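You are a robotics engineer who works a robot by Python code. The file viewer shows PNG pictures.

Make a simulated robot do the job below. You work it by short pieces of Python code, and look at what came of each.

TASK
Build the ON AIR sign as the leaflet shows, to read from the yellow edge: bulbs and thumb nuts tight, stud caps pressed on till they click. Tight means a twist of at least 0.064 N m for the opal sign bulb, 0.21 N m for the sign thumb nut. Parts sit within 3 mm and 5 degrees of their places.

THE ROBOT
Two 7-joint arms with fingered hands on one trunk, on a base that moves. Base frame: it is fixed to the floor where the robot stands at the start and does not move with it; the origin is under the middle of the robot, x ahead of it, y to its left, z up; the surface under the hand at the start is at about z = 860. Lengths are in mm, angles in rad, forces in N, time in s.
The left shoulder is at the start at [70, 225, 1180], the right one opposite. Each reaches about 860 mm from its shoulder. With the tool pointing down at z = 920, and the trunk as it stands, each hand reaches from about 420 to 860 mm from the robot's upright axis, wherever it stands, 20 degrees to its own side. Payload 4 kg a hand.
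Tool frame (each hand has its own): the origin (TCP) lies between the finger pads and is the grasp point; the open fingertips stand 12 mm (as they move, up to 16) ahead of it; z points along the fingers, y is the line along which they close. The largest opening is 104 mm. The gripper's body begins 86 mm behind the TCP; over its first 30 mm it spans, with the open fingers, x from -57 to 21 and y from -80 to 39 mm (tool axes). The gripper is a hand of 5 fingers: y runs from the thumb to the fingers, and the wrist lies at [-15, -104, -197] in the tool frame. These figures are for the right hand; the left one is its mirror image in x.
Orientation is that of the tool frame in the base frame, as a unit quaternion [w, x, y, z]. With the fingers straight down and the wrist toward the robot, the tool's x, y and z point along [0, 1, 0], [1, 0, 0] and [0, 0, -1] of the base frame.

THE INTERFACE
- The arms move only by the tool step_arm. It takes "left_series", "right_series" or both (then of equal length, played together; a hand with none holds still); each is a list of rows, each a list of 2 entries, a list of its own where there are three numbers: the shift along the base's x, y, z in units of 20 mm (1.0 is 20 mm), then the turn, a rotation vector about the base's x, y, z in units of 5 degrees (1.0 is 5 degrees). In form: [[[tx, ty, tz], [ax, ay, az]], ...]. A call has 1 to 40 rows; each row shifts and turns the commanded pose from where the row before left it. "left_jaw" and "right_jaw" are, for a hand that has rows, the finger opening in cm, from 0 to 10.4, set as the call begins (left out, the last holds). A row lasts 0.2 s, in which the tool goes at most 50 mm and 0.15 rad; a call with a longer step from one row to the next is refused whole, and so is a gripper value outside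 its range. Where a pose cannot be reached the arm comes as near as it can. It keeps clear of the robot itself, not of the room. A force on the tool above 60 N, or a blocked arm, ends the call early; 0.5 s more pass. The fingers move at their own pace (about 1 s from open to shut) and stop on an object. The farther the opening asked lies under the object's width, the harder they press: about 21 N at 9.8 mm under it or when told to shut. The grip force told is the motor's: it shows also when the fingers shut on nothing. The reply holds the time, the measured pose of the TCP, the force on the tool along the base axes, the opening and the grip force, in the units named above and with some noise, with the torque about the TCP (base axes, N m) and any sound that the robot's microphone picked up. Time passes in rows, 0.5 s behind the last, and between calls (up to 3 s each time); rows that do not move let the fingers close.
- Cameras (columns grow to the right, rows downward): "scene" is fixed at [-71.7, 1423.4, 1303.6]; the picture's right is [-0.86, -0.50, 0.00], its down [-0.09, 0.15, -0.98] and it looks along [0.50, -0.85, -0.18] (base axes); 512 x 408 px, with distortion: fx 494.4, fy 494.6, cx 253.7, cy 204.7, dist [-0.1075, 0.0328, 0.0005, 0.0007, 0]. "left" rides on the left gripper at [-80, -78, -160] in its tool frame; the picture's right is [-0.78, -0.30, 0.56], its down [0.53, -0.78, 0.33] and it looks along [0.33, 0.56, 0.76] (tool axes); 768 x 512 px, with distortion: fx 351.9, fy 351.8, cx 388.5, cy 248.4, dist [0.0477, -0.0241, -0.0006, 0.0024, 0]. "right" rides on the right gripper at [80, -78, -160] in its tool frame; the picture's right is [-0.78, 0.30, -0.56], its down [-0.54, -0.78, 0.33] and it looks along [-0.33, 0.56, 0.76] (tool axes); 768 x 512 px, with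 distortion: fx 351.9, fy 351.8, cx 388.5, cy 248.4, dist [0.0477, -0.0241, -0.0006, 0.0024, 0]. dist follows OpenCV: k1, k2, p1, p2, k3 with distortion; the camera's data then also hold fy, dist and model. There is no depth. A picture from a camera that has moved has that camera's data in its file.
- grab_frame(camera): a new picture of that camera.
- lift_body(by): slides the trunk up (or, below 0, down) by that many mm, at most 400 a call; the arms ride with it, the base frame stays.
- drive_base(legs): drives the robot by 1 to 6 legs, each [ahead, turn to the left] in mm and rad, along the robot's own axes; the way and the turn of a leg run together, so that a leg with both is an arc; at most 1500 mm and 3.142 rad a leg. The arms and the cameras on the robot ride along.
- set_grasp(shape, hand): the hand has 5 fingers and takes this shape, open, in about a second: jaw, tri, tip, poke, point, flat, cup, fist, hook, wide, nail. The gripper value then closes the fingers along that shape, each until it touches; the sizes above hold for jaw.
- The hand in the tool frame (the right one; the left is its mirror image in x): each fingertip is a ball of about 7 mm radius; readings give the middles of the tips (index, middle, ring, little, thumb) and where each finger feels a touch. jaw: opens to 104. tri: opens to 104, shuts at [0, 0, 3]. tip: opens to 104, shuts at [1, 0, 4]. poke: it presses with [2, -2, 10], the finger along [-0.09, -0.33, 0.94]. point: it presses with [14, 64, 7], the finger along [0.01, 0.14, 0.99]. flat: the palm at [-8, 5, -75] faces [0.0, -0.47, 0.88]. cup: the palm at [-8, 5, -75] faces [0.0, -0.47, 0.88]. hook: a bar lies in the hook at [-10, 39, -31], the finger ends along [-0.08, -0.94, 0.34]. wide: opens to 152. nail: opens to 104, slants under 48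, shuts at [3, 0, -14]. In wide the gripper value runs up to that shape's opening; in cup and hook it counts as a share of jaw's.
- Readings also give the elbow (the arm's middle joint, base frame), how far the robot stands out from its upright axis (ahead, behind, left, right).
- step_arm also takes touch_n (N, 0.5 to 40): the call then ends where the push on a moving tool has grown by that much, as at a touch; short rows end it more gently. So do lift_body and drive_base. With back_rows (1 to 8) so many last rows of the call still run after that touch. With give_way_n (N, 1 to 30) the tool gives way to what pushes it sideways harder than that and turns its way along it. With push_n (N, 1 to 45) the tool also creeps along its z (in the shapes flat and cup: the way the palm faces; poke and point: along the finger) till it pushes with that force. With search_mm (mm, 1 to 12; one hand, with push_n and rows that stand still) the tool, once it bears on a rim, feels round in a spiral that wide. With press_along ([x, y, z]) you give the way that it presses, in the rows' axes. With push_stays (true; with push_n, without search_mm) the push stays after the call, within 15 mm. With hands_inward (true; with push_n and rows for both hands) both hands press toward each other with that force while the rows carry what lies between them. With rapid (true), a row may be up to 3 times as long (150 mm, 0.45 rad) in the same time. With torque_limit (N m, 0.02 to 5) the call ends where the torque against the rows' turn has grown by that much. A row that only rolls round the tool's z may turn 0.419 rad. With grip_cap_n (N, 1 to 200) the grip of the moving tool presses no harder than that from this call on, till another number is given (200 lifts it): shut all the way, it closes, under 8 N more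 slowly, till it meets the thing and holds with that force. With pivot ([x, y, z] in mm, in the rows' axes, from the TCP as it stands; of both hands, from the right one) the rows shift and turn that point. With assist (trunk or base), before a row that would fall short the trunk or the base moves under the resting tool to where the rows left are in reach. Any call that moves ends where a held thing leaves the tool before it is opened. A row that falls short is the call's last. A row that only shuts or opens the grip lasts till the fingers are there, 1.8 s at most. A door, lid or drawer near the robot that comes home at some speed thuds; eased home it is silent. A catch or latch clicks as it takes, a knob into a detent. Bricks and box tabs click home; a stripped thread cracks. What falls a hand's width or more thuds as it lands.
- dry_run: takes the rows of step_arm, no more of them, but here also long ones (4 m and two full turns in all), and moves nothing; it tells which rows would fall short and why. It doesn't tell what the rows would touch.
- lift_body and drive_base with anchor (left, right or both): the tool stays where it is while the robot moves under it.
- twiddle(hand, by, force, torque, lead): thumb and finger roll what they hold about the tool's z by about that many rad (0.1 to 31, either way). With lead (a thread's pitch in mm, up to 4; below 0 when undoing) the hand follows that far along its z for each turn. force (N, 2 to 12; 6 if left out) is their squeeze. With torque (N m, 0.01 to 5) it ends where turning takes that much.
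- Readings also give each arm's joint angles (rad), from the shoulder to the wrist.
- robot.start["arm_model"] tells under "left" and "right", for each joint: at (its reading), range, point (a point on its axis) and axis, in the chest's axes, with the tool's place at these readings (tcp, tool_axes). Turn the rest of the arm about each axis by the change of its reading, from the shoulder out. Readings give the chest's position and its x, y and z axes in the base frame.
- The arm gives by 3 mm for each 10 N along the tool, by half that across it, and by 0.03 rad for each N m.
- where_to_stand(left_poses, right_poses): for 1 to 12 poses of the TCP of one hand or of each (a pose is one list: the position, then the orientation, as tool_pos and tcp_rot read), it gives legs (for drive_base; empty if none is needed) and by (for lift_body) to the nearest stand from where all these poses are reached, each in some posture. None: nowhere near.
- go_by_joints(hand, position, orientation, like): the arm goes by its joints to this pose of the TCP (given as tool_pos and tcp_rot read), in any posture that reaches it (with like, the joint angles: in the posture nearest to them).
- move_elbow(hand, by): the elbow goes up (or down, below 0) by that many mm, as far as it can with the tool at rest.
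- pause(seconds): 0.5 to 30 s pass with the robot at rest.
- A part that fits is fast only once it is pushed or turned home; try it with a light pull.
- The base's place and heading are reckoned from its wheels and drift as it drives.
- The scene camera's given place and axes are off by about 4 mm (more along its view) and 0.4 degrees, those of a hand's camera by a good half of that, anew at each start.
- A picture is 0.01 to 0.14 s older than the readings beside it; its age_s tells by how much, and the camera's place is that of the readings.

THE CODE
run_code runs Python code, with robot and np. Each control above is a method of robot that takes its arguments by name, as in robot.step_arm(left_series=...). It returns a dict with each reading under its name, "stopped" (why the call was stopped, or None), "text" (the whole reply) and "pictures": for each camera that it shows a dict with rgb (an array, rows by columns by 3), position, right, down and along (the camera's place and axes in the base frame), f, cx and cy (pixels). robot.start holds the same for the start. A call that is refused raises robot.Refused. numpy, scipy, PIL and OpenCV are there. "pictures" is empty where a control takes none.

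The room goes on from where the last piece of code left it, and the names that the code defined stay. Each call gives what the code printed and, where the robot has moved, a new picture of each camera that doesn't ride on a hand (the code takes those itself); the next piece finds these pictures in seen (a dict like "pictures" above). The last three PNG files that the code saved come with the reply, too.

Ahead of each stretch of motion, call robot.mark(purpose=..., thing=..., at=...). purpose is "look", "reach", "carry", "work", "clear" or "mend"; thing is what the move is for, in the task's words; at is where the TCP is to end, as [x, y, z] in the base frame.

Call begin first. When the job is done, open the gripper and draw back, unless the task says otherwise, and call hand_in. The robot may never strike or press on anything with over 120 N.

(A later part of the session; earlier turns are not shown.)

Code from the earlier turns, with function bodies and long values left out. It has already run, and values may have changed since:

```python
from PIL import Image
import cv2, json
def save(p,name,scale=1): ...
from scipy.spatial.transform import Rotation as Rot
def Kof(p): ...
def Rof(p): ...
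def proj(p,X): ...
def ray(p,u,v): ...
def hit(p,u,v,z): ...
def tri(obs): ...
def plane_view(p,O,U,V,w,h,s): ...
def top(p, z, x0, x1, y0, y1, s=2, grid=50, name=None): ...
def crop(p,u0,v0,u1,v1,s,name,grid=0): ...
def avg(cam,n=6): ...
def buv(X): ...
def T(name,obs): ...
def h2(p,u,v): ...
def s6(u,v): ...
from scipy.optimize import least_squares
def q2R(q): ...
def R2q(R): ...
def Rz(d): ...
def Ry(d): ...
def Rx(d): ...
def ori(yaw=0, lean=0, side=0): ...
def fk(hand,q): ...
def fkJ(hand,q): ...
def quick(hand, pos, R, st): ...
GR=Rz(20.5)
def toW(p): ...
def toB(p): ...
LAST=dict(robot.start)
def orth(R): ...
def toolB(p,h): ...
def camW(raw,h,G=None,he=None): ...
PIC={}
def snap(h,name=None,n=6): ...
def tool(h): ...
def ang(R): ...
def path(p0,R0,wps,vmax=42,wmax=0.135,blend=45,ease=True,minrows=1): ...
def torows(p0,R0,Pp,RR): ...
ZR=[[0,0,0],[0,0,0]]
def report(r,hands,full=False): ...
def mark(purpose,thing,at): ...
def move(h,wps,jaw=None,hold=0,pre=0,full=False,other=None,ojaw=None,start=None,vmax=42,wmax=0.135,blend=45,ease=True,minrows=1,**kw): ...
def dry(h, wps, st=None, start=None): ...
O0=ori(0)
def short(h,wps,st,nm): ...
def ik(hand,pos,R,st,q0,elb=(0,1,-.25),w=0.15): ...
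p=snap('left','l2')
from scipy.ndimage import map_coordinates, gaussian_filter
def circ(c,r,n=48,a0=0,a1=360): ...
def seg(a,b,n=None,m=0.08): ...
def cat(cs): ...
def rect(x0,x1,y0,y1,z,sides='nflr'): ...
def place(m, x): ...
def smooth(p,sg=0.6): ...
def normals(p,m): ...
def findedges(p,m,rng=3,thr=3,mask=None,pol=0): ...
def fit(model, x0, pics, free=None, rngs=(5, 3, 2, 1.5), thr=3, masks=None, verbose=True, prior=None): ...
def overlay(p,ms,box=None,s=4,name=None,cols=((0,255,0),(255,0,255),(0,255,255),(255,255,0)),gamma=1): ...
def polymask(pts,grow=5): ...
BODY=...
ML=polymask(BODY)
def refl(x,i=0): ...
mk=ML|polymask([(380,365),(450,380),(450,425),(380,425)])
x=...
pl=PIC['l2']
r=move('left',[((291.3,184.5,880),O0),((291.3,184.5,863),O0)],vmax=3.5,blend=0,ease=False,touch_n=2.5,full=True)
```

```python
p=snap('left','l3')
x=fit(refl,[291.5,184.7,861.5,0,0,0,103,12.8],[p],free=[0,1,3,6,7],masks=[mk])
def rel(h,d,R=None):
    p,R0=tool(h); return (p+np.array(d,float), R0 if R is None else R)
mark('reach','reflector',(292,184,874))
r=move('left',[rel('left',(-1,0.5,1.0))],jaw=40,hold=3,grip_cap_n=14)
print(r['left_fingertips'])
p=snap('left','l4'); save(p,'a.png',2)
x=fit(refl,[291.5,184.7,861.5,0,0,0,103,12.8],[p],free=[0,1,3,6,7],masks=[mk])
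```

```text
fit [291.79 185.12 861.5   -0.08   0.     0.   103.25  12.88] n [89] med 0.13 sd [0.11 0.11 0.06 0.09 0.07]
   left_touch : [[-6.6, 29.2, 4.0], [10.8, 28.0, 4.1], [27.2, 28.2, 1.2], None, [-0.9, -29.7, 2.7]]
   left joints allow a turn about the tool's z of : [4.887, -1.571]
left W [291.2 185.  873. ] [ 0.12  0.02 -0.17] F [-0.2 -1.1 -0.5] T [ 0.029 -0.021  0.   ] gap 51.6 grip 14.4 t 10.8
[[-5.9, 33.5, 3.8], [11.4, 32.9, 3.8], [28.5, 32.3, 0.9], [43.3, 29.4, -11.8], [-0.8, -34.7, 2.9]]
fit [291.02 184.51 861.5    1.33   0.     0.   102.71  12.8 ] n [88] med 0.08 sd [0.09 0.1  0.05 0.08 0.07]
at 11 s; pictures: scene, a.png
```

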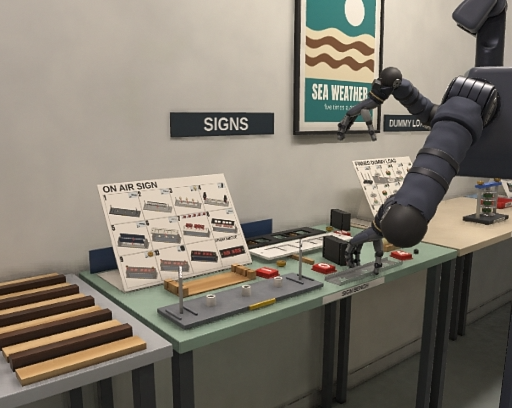

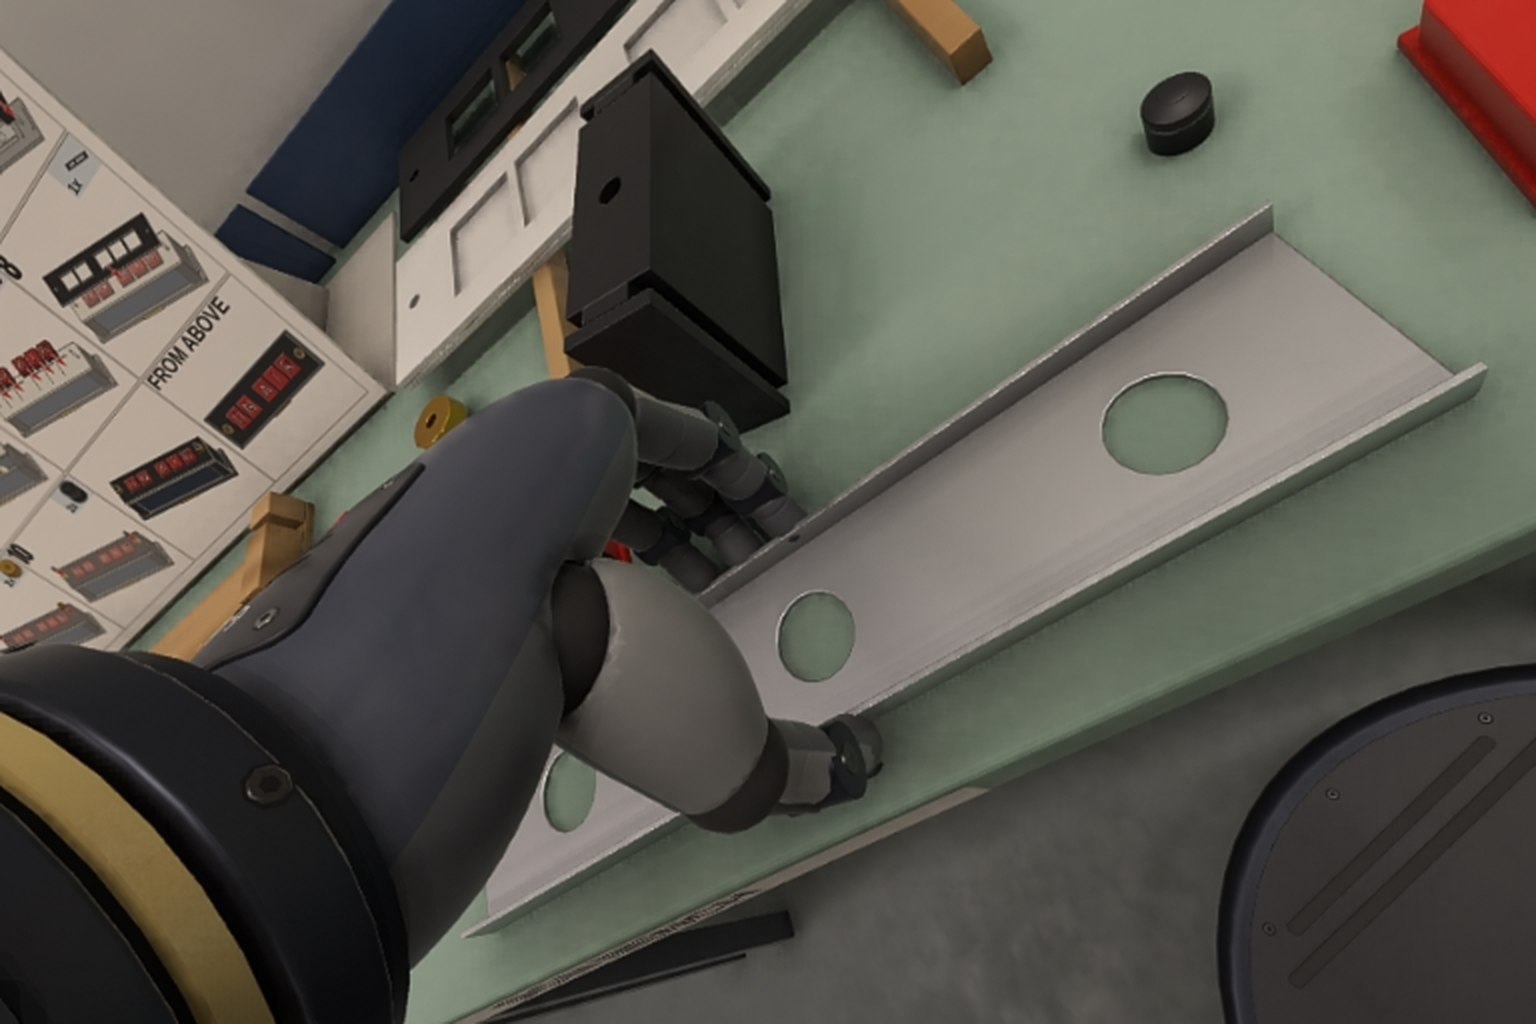

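```python
CMD={'left':(np.array([291.0,184.8,873.5]),ori(0.1,0.05,-0.05)),'right':(np.array([510.2,-19.6,1236.0]),ori(20.48))}
LOG=[]
def upd(h,r,Pp,RR,p0,R0,k=0.25):
    pm,Rm_=tool(h)
    pm=(pm+toW(r[h+'_tool_pos']))/2
    txt=r['text']
    irregular=bool(r['stopped']) or 'stopped in' in txt or 'short' in txt or 'crept' in txt
    pc,Rc=Pp[-1],RR[-1]
    if irregular:
        A=np.vstack([p0,Pp]);RA=[R0]+list(RR);best=None
        for i in range(len(A)-1):
            d=A[i+1]-A[i];t=np.clip((pm-A[i])@d/(d@d+1e-9),0,1);q=A[i]+t*d
            Rq=Rot.from_rotvec(t*Rot.from_matrix(RA[i+1]@RA[i].T).as_rotvec()).as_matrix()@RA[i]
            e=np.linalg.norm(q-pm)+100*Rot.from_matrix(Rq@Rm_.T).magnitude()
            if best is None or e<best[0]:best=(e,q,Rq)
        pc,Rc=best[1:]
    dp=pm-pc;dr=Rot.from_matrix(Rm_@Rc.T).as_rotvec()
    LOG.append((h,pc.copy(),dp,np.degrees(dr)))
    if np.linalg.norm(dp)>3.5 or np.linalg.norm(dr)>0.02: k=1; print('  (far from the command:',np.round(dp,1),np.round(np.degrees(dr),2),')')
    CMD[h]=(pc+k*dp,Rot.from_rotvec(k*dr).as_matrix()@Rc)
def report(r,hands,full=False):
    LAST.update(r)
    if full: print(r['text'])
    else:
        for l in r['text'].split('\n'):
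            k=l.split(':')[0]
            if k.startswith(('left_','right_')) and not k.endswith('touch'): continue
            if k.startswith(('clock','trunk travel','robot x','stands','chest')) or 'joints allow' in k: continue
            print('  ',l)
    for h in hands:
        p,R=tool(h)
        print(h,'W',np.round(p,1),ang(R),'cmd',np.round(CMD[h][0],1),ang(CMD[h][1]),'F',np.round(GR@r[h+'_contact_force'],1),'T',np.round(GR@r[h+'_ft_torque'],3),'gap',r[h+'_finger_gap'],'grip',r[h+'_gripper_force'],'elbow',np.round(toW(r[h+'_elbow'])),'t',r['clock'])
def move(h,wps,jaw=None,hold=0,pre=0,full=False,other=None,ojaw=None,vmax=42,wmax=0.135,blend=45,ease=True,minrows=1,k=0.25,extra=None,**kw):
    p0,R0=CMD[h]
    Pp,RR=path(p0,R0,wps,vmax,wmax,blend,ease,minrows)
    a={};hs=[h]
    if other is not None:
        o='left' if h=='right' else 'right';hs.append(o)
        p1,R1=CMD[o]; P1,RR1=path(p1,R1,other,minrows=len(Pp)+pre)
        if len(P1)>len(Pp)+pre: Pp,RR=path(p0,R0,wps,vmax,wmax,blend,ease,len(P1)-pre)
    rows=[ZR]*pre+torows(p0,R0,Pp,RR)
    if other is not None:
        ro=torows(p1,R1,P1,RR1); m=max(len(ro),len(rows)); rows+=[ZR]*(m-len(rows)); ro+=[ZR]*(m-len(ro))
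        a[o+'_series']=ro+[ZR]*hold
        if ojaw is not None:a[o+'_jaw']=ojaw/10
    a[h+'_series']=rows+[ZR]*hold+(extra or [])
    if jaw is not None:a[h+'_jaw']=jaw/10
    r=robot.step_arm(**a,**kw)
    upd(h,r,Pp,RR,p0,R0,k)
    if other is not None: upd(o,r,P1,RR1,p1,R1,k)
    report(r,hs,full); return r
def rel(h,d,R=None):
    p,R0=CMD[h]; return (p+np.array(d,float), R0 if R is None else R)
def snap(h,name=None,n=6,usecmd=0.5):
    raw=avg(h,n); q=camW(raw,h)
    if h!='scene':
        q['cmd']=(CMD[h][0].copy(),CMD[h][1].copy()); q['tips']=LAST[h+'_fingertips']
    if name: PIC[name]=q
    return q
wp=[((293,186,925),O0),((350,215,1012),O0),((345,500,1012),ori(-1)),((341,593,1000),ori(-1.3))]
dry('left',wp)
mark('carry','reflector',(341,593,1000))
r=move('left',wp,hold=1,blend=35)
p=snap('left','l5'); save(p,'a.png',2); top(p,895,240,440,360,830,3.4,name='b.png');
```

```text
left every row is in reach
   left_touch: [[-6.5, 28.1, 3.5], [10.5, 28.1, 3.0], [28.0, 28.4, 0.6], -, [0.4, -30.1, 2.7]]
left W [341.2 591.2 999. ] [-1.06  0.39  0.06] cmd [341.2 592.6 999.6] [-1.24  0.1   0.01] F [ 0.1  0.7 -0.6] T [ 0.005 -0.041  0.02 ] gap 50.3 grip 13.9 elbow [ -62.  553. 1265.] t 14.4
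at 14 s; pictures: scene, a.png, b.png
```

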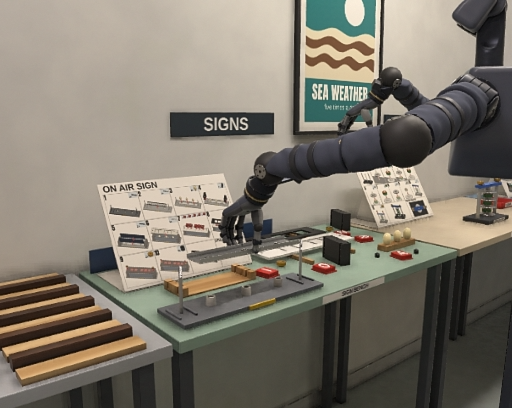

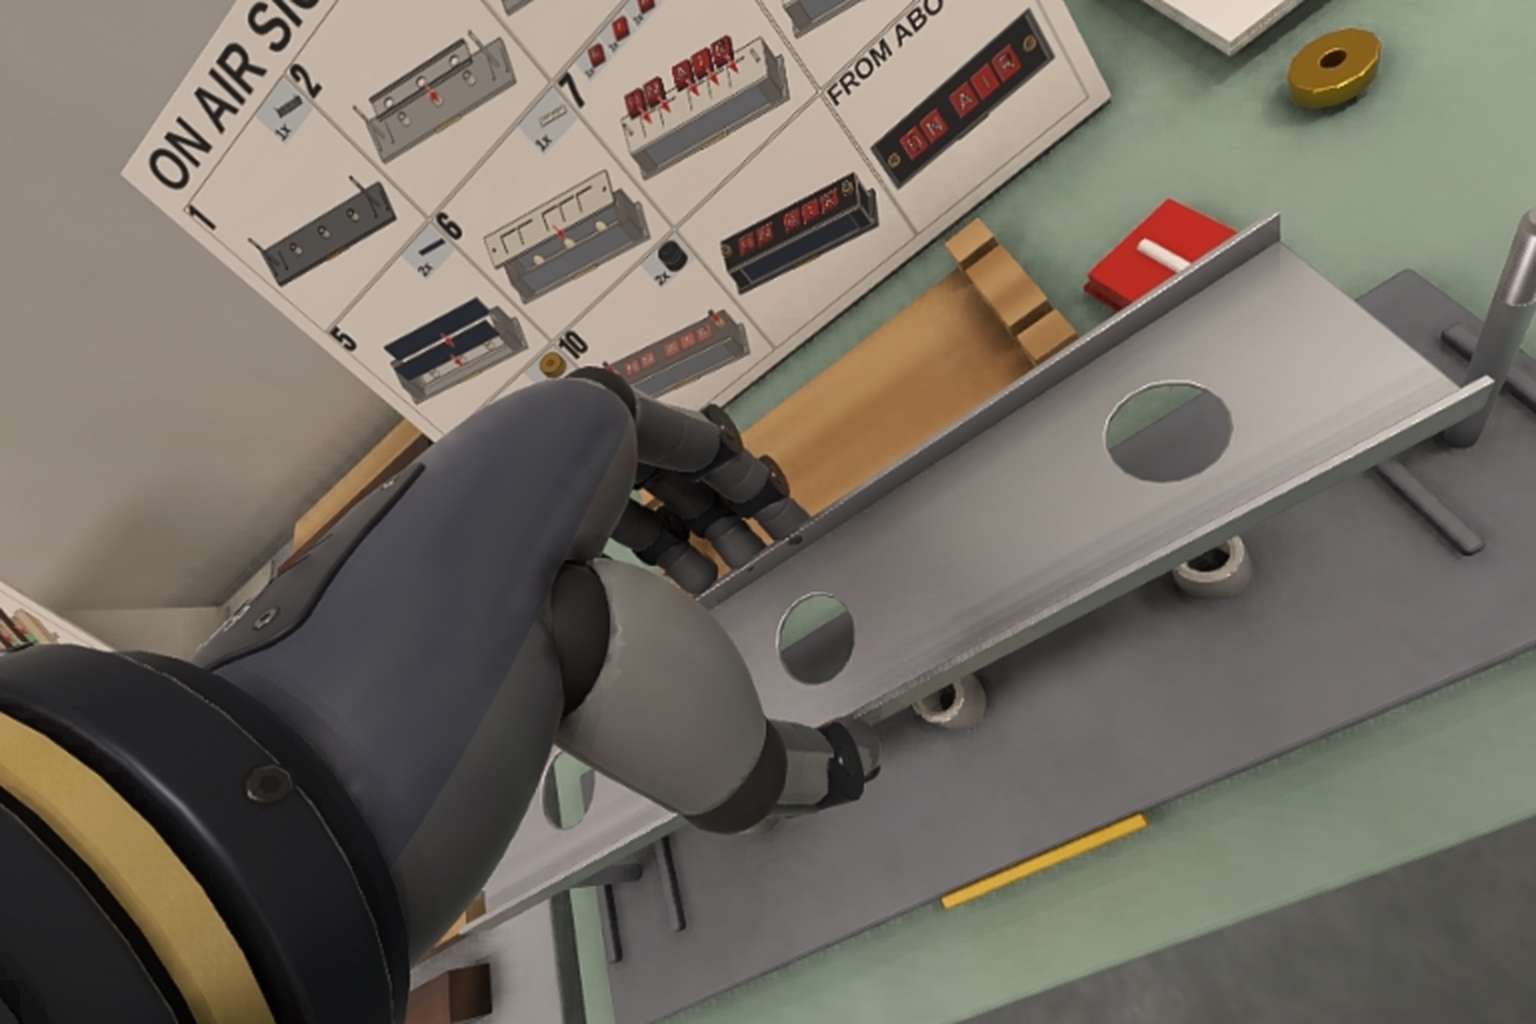

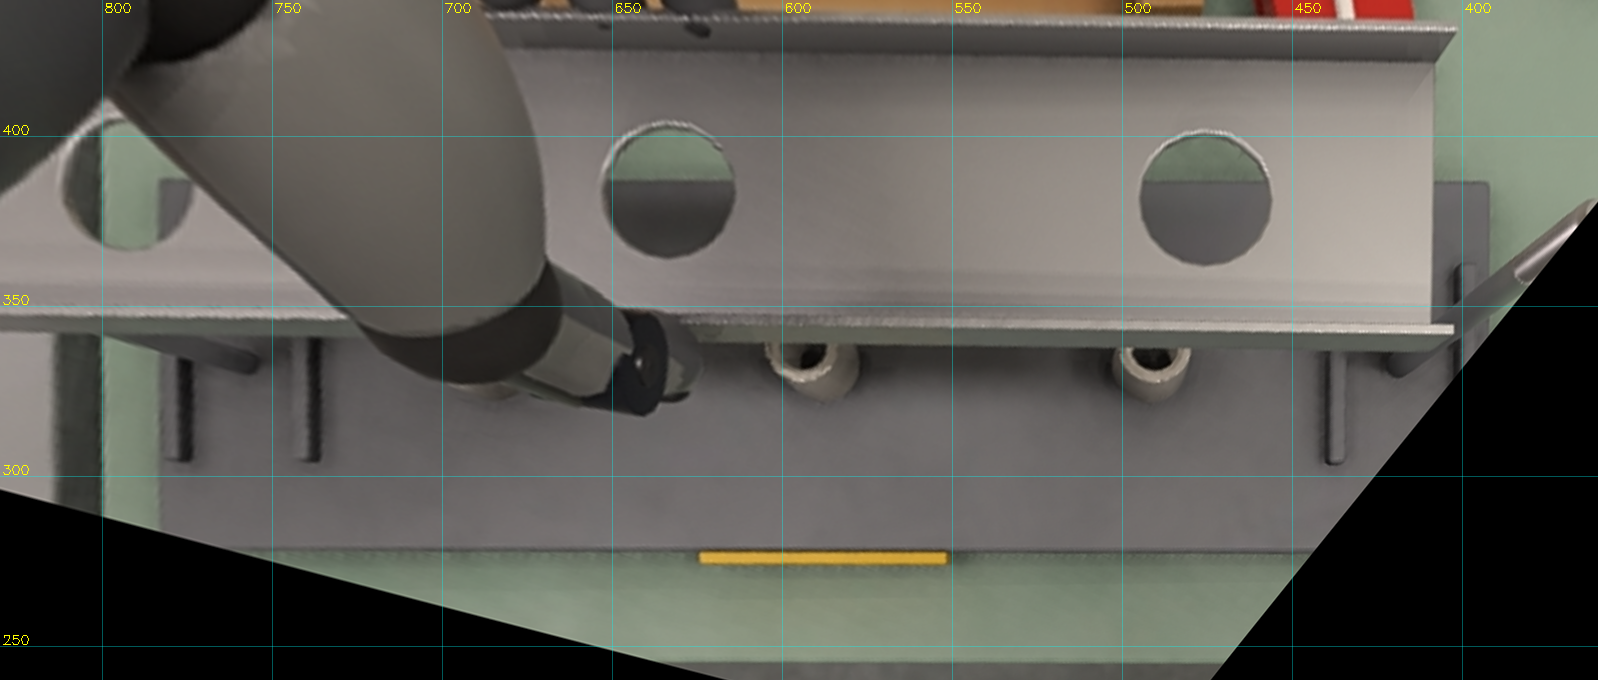

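```python
p=PIC['l5']
Image.fromarray(plane_view(p,[715+2,810,1125],[0,-1,0],np.array([-150,0,-262])/302,420,302,4)).save('a.png')
crop(PIC['l0'],300,370,650,512,5,'b.png',20);
# back plate: x=(cx,cy,z,yaw, hw, hl, sock spacing, sock h, sock ro, sock ri)
def basem(x,i=0):
    hw,hl,sp,sh,ro,ri=x[4:10]
    cs=[rect(-hw,hw,-hl,hl,0,'fl' if i==0 else 'fl')]+[seg((-hw,-hl,0),(-hw,-45,0)),seg((-hw,45,0),(-hw,hl,0))]
    for k in (-1,0,1): cs+=[circ((0,k*sp,sh),ri,24),circ((0,k*sp,sh),ro,16,-20,130)]
    return place(cat(cs),x[:4])
x0=[340.5,593.5,872,0,59,212.5,104.5,23,11.3,7.2]
m5=ML|polymask([(380,355),(445,355),(445,410),(380,425)])|polymask([(232,470),(745,200),(640,105),(340,300)],2)
m0=ML|polymask([(380,365),(430,383),(462,420),(458,448),(432,450),(380,425)],2)
x=fit(basem,x0,[PIC['l0'],p],free=[0,1,2,3,4,5,6,7,8,9],masks=[m0,m5])
overlay(p,[basem(x,1)],name='c.png'); XB=x
```

```text
fit [340.49 597.08 862.06  -0.21  59.48 213.54 105.28  27.39  10.98   7.09] n [196, 100] med 0.12 sd [0.08 0.42 0.42 0.02 0.09 0.62 0.21 0.88 0.16 0.11]
at 14 s; pictures: a.png, b.png, c.png
```

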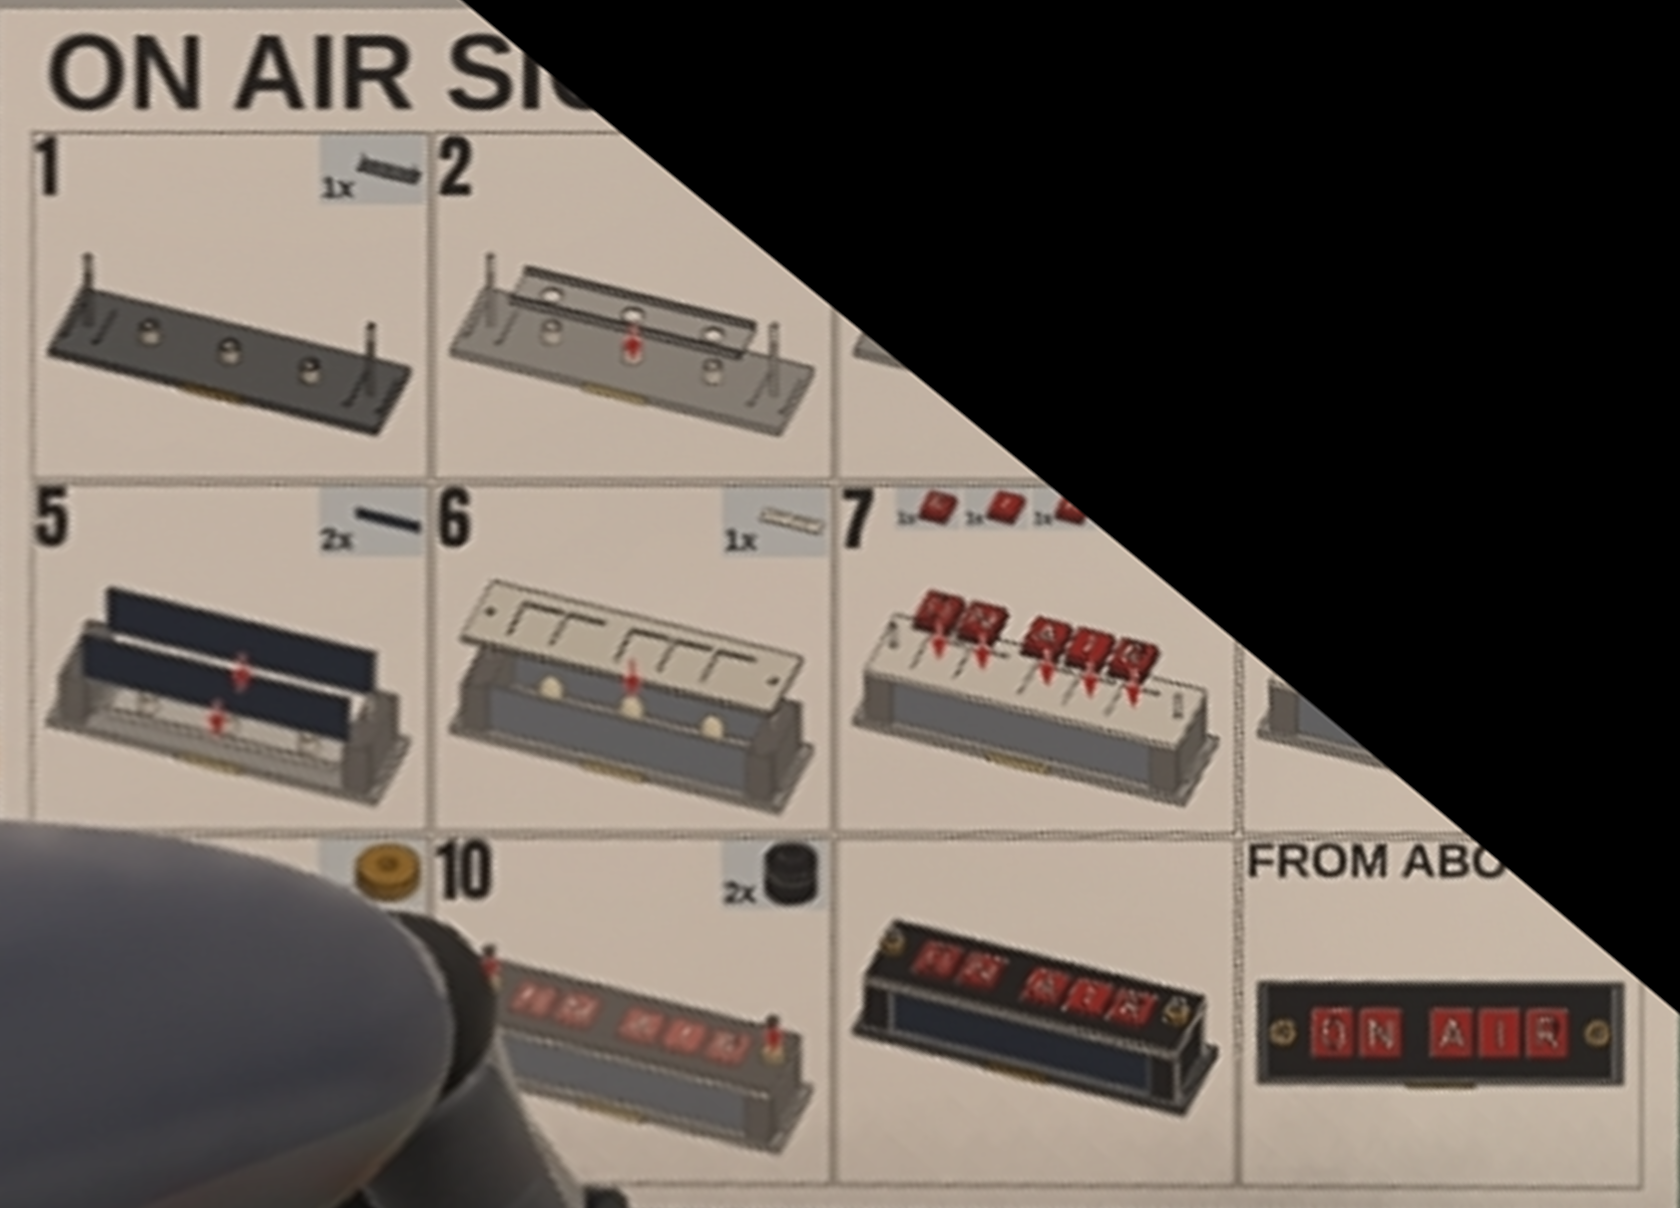

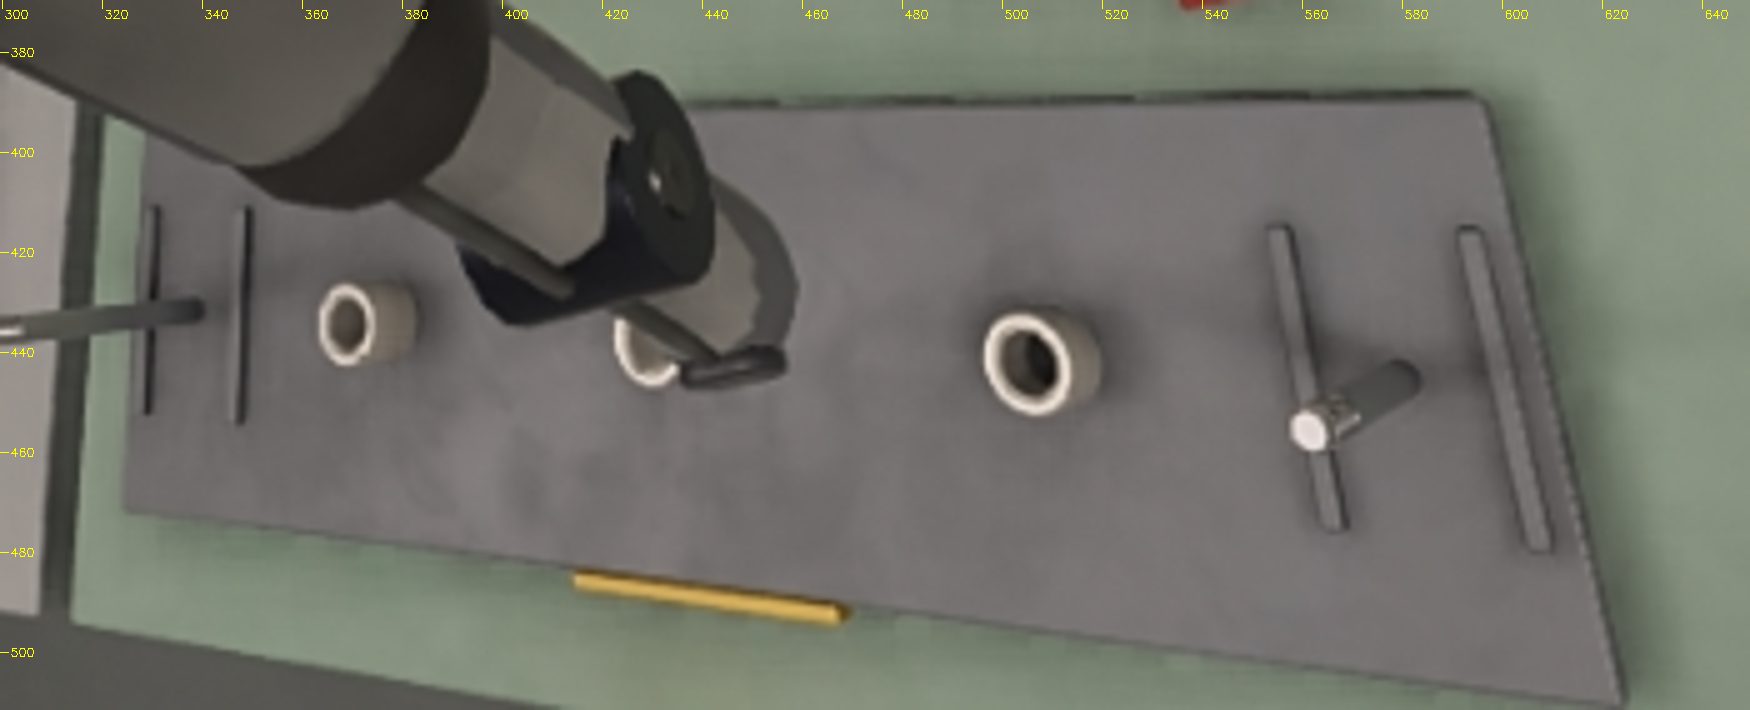

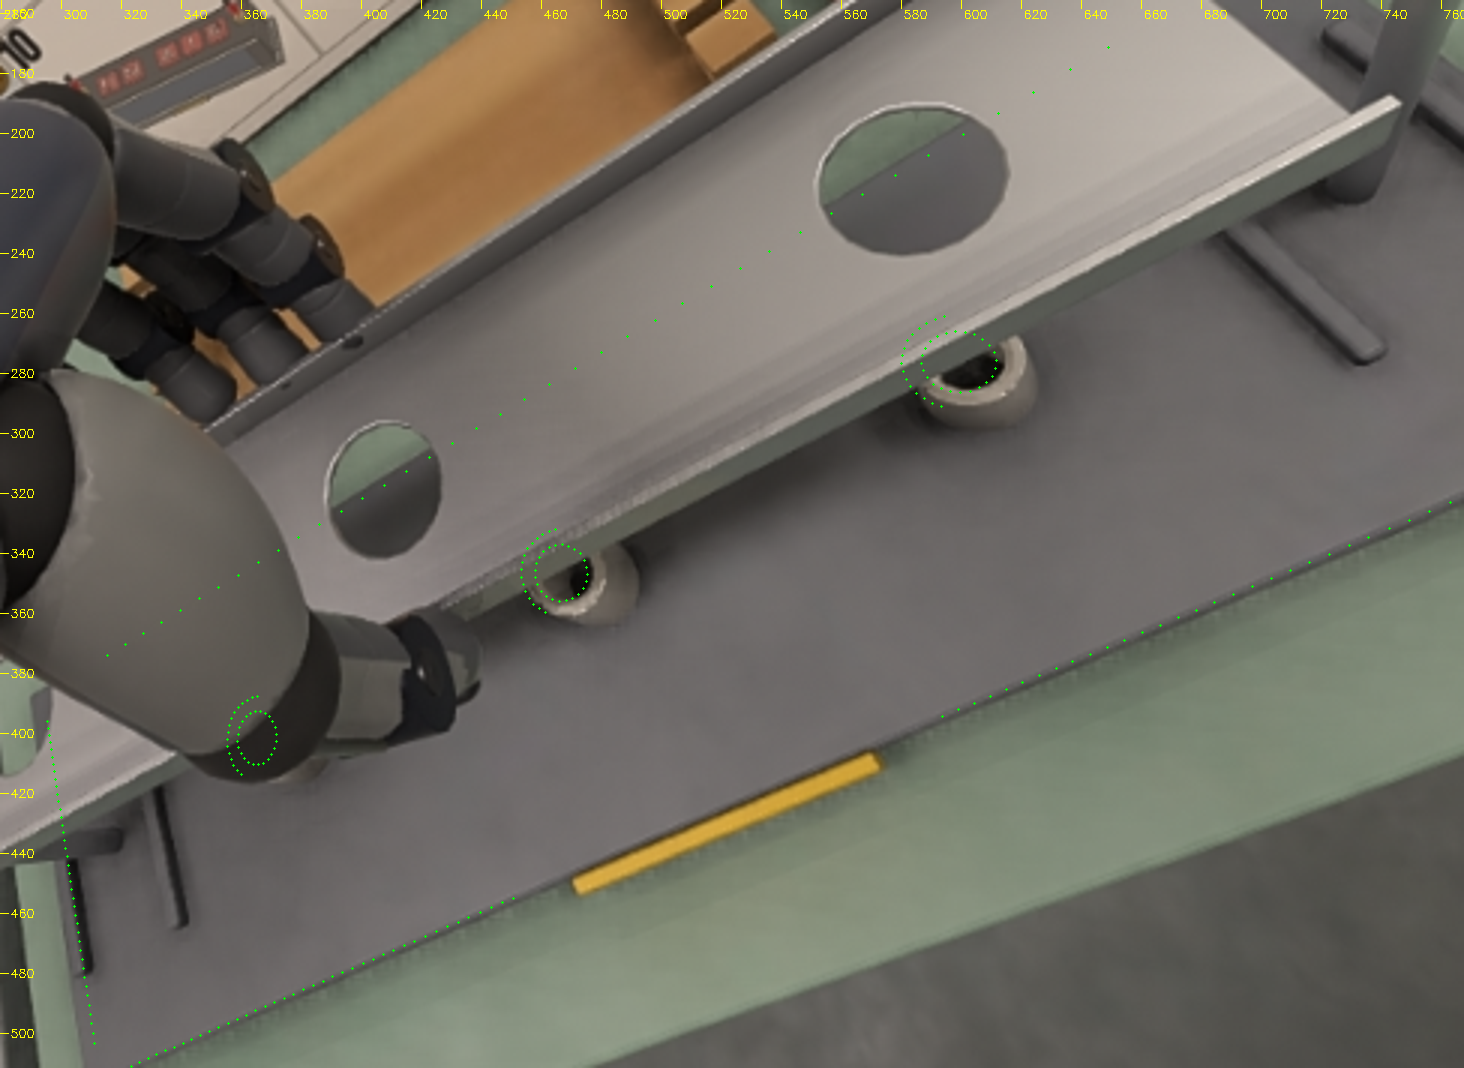

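```python
SP=104.5
def socks(x,i=0):
    ro,ri=x[4:6]
    return place(cat([c for k in (-1,0,1) for c in (circ((0,k*SP,0),ri,32),circ((0,k*SP,0),ro,32))]),x[:4])
xs=fit(socks,[340.3,594,895,0,11.3,7.2],[PIC['l0']],masks=[m0],rngs=(2,1.5,1.5))
a=overlay(PIC['l0'],[socks(xs)],name='a.png')
m5=ML|polymask([(380,355),(445,355),(445,410),(380,425)])|polymask([(232,470),(745,200),(640,105),(340,300)],1)
x5=fit(socks,[334,595,895,0,xs[4],xs[5]],[p],free=[0,1,2,3],masks=[m5],rngs=(2.5,1.5,1.5))
overlay(p,[socks(x5)],box=[440,250,640,380],s=7,name='b.png')
def refl(x,i=0):
    # near halves of the holes (top edge), far wall top, near wall top, right end
    r=x[6]; hw,hh,hl=x[7:10]
    cs=[circ((0,k*SP,0),r,40,100,290) for k in (-1,0,1)]+[seg((hw,-hl,hh),(hw,-10,hh)),seg((-hw,-hl,-1.5),(-hw,-10,-1.5)),seg((-hw+3,-hl,0),(hw-3,-hl,0))]
    return place(cat(cs),x[:6])
x4=fit(refl,[291.5,184.7,859,0,0,0,13,29,11,149],[PIC['l2'],],free=[0,1,2,3,6,7,8,9],masks=[mk])
xr=fit(refl,[342,592,984,0,0,1,*x4[6:]],[p],free=[0,1,2,3,4,5],masks=[mk])
overlay(p,[refl(xr)],name='c.png');
```

```text
fit [340.9  595.25 893.2   -0.21  10.74   7.02] n [125] med 0.1 sd [0.11 0.27 0.6  0.05 0.1  0.09]
fit [334.66 595.92 896.51  -0.3   10.74   7.02] n [72] med 0.47 sd [0.14 0.13 0.54 0.09]
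Traceback (most recent call last):
  File "code20", line 16, in <module>
    x4=fit(refl,[291.5,184.7,859,0,0,0,13,29,11,149],[PIC['l2'],],free=[0,1,2,3,6,7,8,9],masks=[mk])
  File "code15", line 54, in fit
    s=least_squares(res,x[free],loss='cauchy',f_scale=max(.35,rng/5)); x[free]=s.x
  File "code15", line 51, in res
    uv,n=normals(p,model(xx,i));e,ok=E[i];o.append(np.nan_to_num(((uv-e)*n).sum(1)[ok]))
                                                                   ~~^~
ValueError: operands could not be broadcast together with shapes (240,2) (220,2)
at 14 s; pictures: a.png, b.png
```

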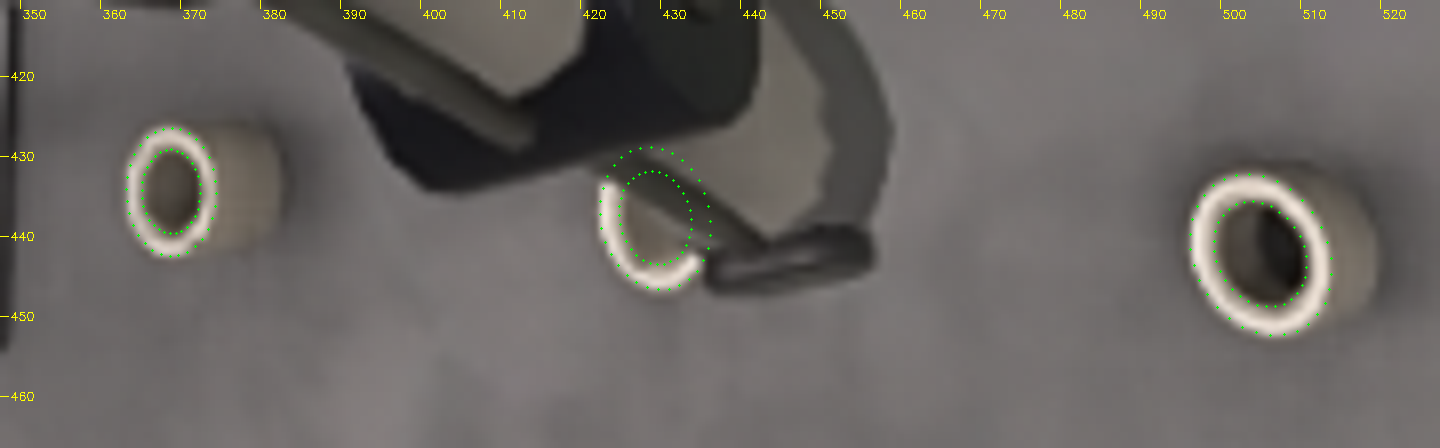

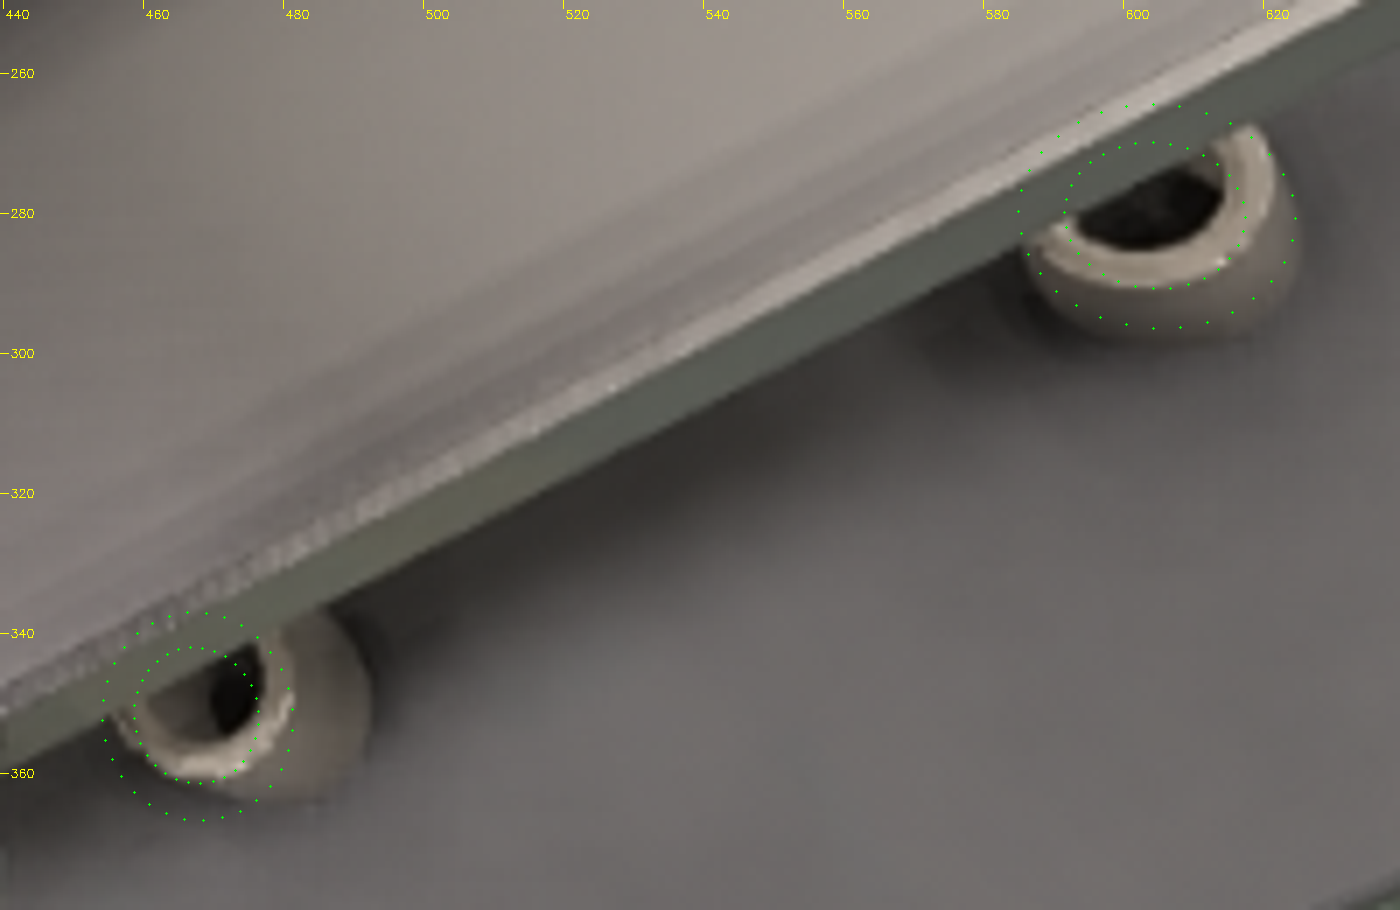

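```python
def seg(a,b,n=20,m=0.08):
    a=np.array(a,float);b=np.array(b,float);L_=np.linalg.norm(b-a)
    t=np.linspace(m,1-m,n)[:,None]; return a+t*(b-a),np.tile((b-a)/L_,(n,1))
x5=fit(socks,[339,595,895,0,xs[4],xs[5]],[p],free=[0,1,2,3],masks=[m5],rngs=(2.5,1.5,1.5))
overlay(p,[socks(x5)],box=[440,250,640,380],s=7,name='b.png')
x4=fit(refl,[291.5,184.7,859,0,0,0,13,29,11,149],[PIC['l2'],],free=[0,1,2,3,6,7,8,9],masks=[mk])
xr=fit(refl,[342,592,984,0,0,1,*x4[6:]],[p],free=[0,1,2,3,4,5],masks=[mk])
overlay(p,[refl(xr)],name='c.png');
```

```text
fit [338.9  594.82 893.13  -0.04  10.74   7.02] n [63] med 0.11 sd [0.14 0.09 0.47 0.06]
fit [292.37 186.29 857.82  -0.11   0.     0.    13.1   28.79   6.87 152.58] n [147] med 0.09 sd [    0.11     0.05     0.13     0.03     0.07     0.12     0.39 11723.64]
fit [342.42 592.54 984.04  -0.8    0.05   0.16  13.1   28.79   6.87 152.58] n [152] med 0.2 sd [0.09 0.08 0.16 0.06 0.41 0.14]
at 14 s; pictures: b.png, c.png
```

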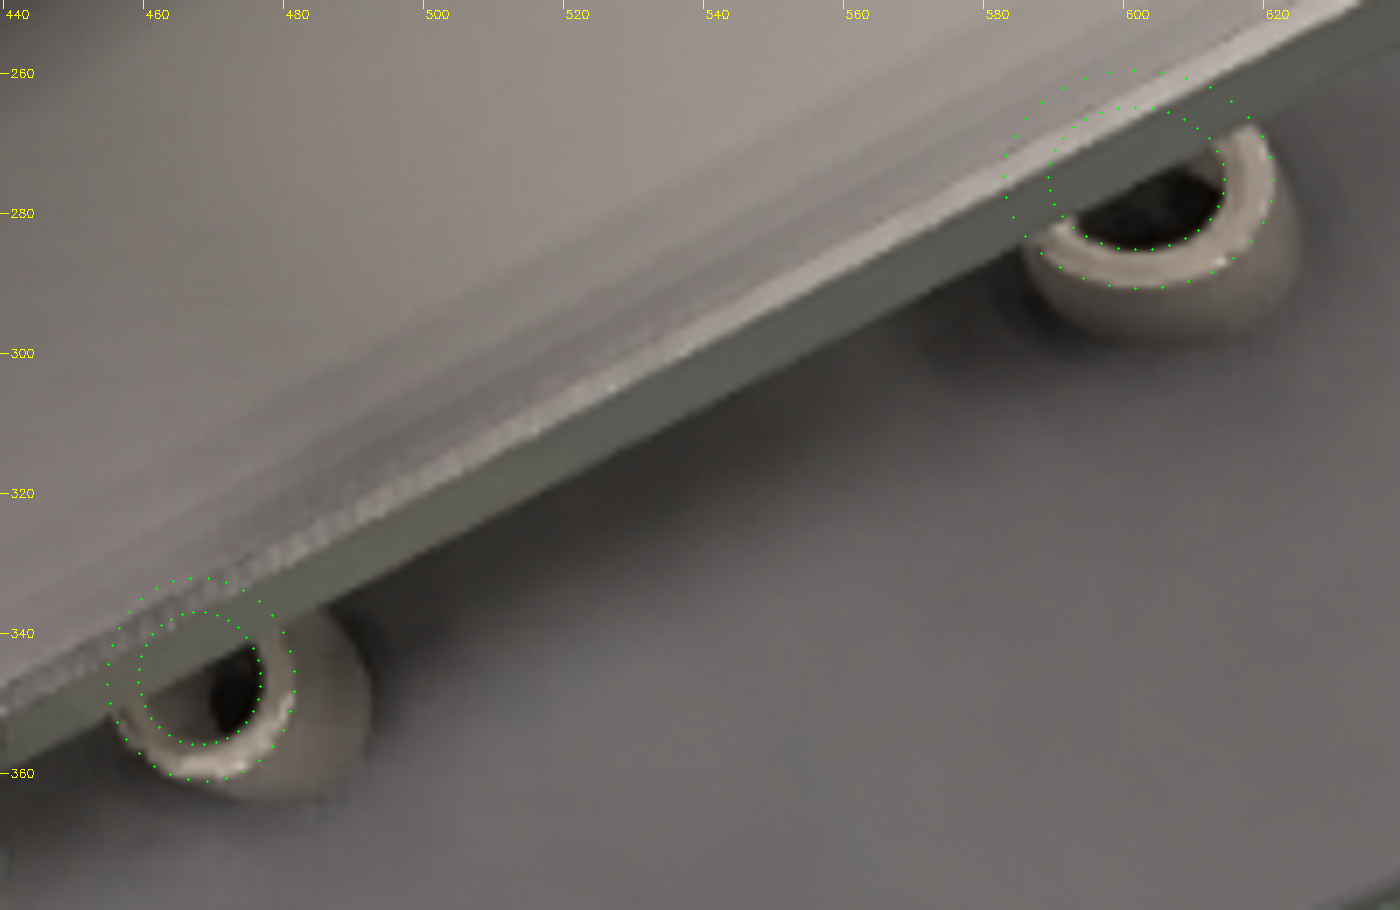

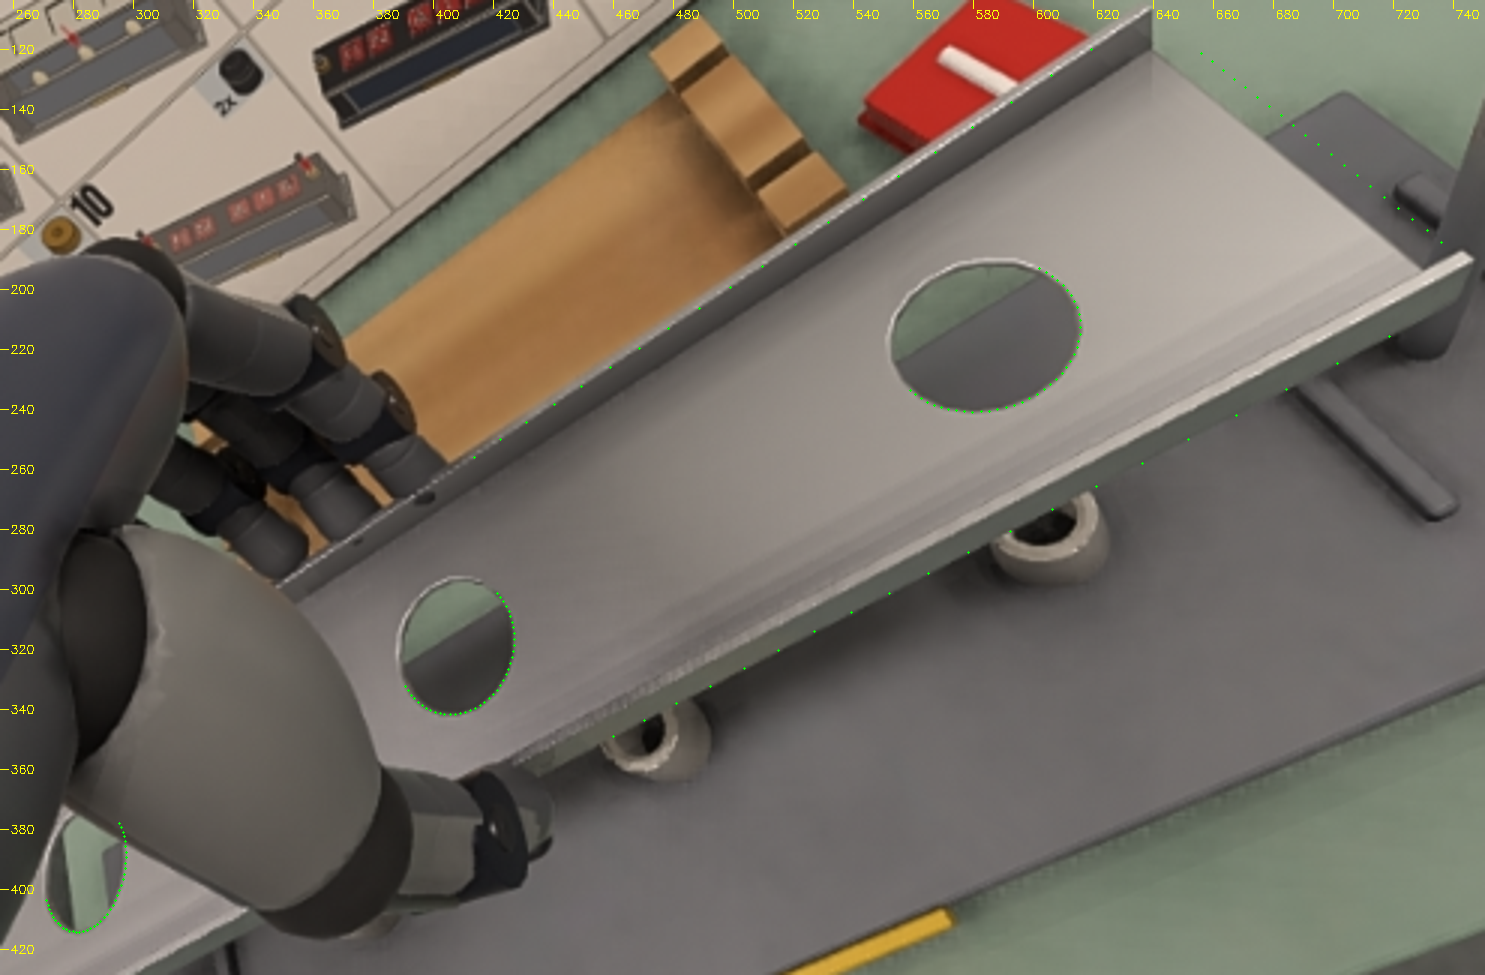

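```python
mark('carry','reflector',(338,595,915))
r=move('left',[rel('left',(-3.2,2.2,-84),Rz(0.75)@CMD['left'][1])],hold=1)
p=snap('left','l6')
xr=fit(refl,[339,594.8,900,0,0,0.2,*x4[6:]],[p],free=[0,1,2,3,4,5],masks=[mk])
overlay(p,[refl(xr),socks(x5)],box=[250,150,700,440],s=3.6,name='a.png');
```

```text
left_touch: [[-6.3, 28.2, 4.5], [10.8, 27.7, 4.0], [27.0, 27.9, 0.9], -, [-0.3, -29.8, 3.2]]
left W [337.8 593.9 913.6] [-0.47  0.35 -0.19] cmd [337.9 594.6 915.2] [-0.49  0.16 -0.04] F [ 0.3 -0.2 -1.2] T [ 0.013 -0.006  0.03 ] gap 50.3 grip 14.0 elbow [ -45.  543. 1233.] t 15.7
fit [339.39 595.46 897.91  -0.16  -0.97   0.13  13.1   28.79   6.87 152.58] n [160] med 0.29 sd [0.07 0.11 0.14 0.05 0.41 0.12]
at 16 s; pictures: scene, a.png
```

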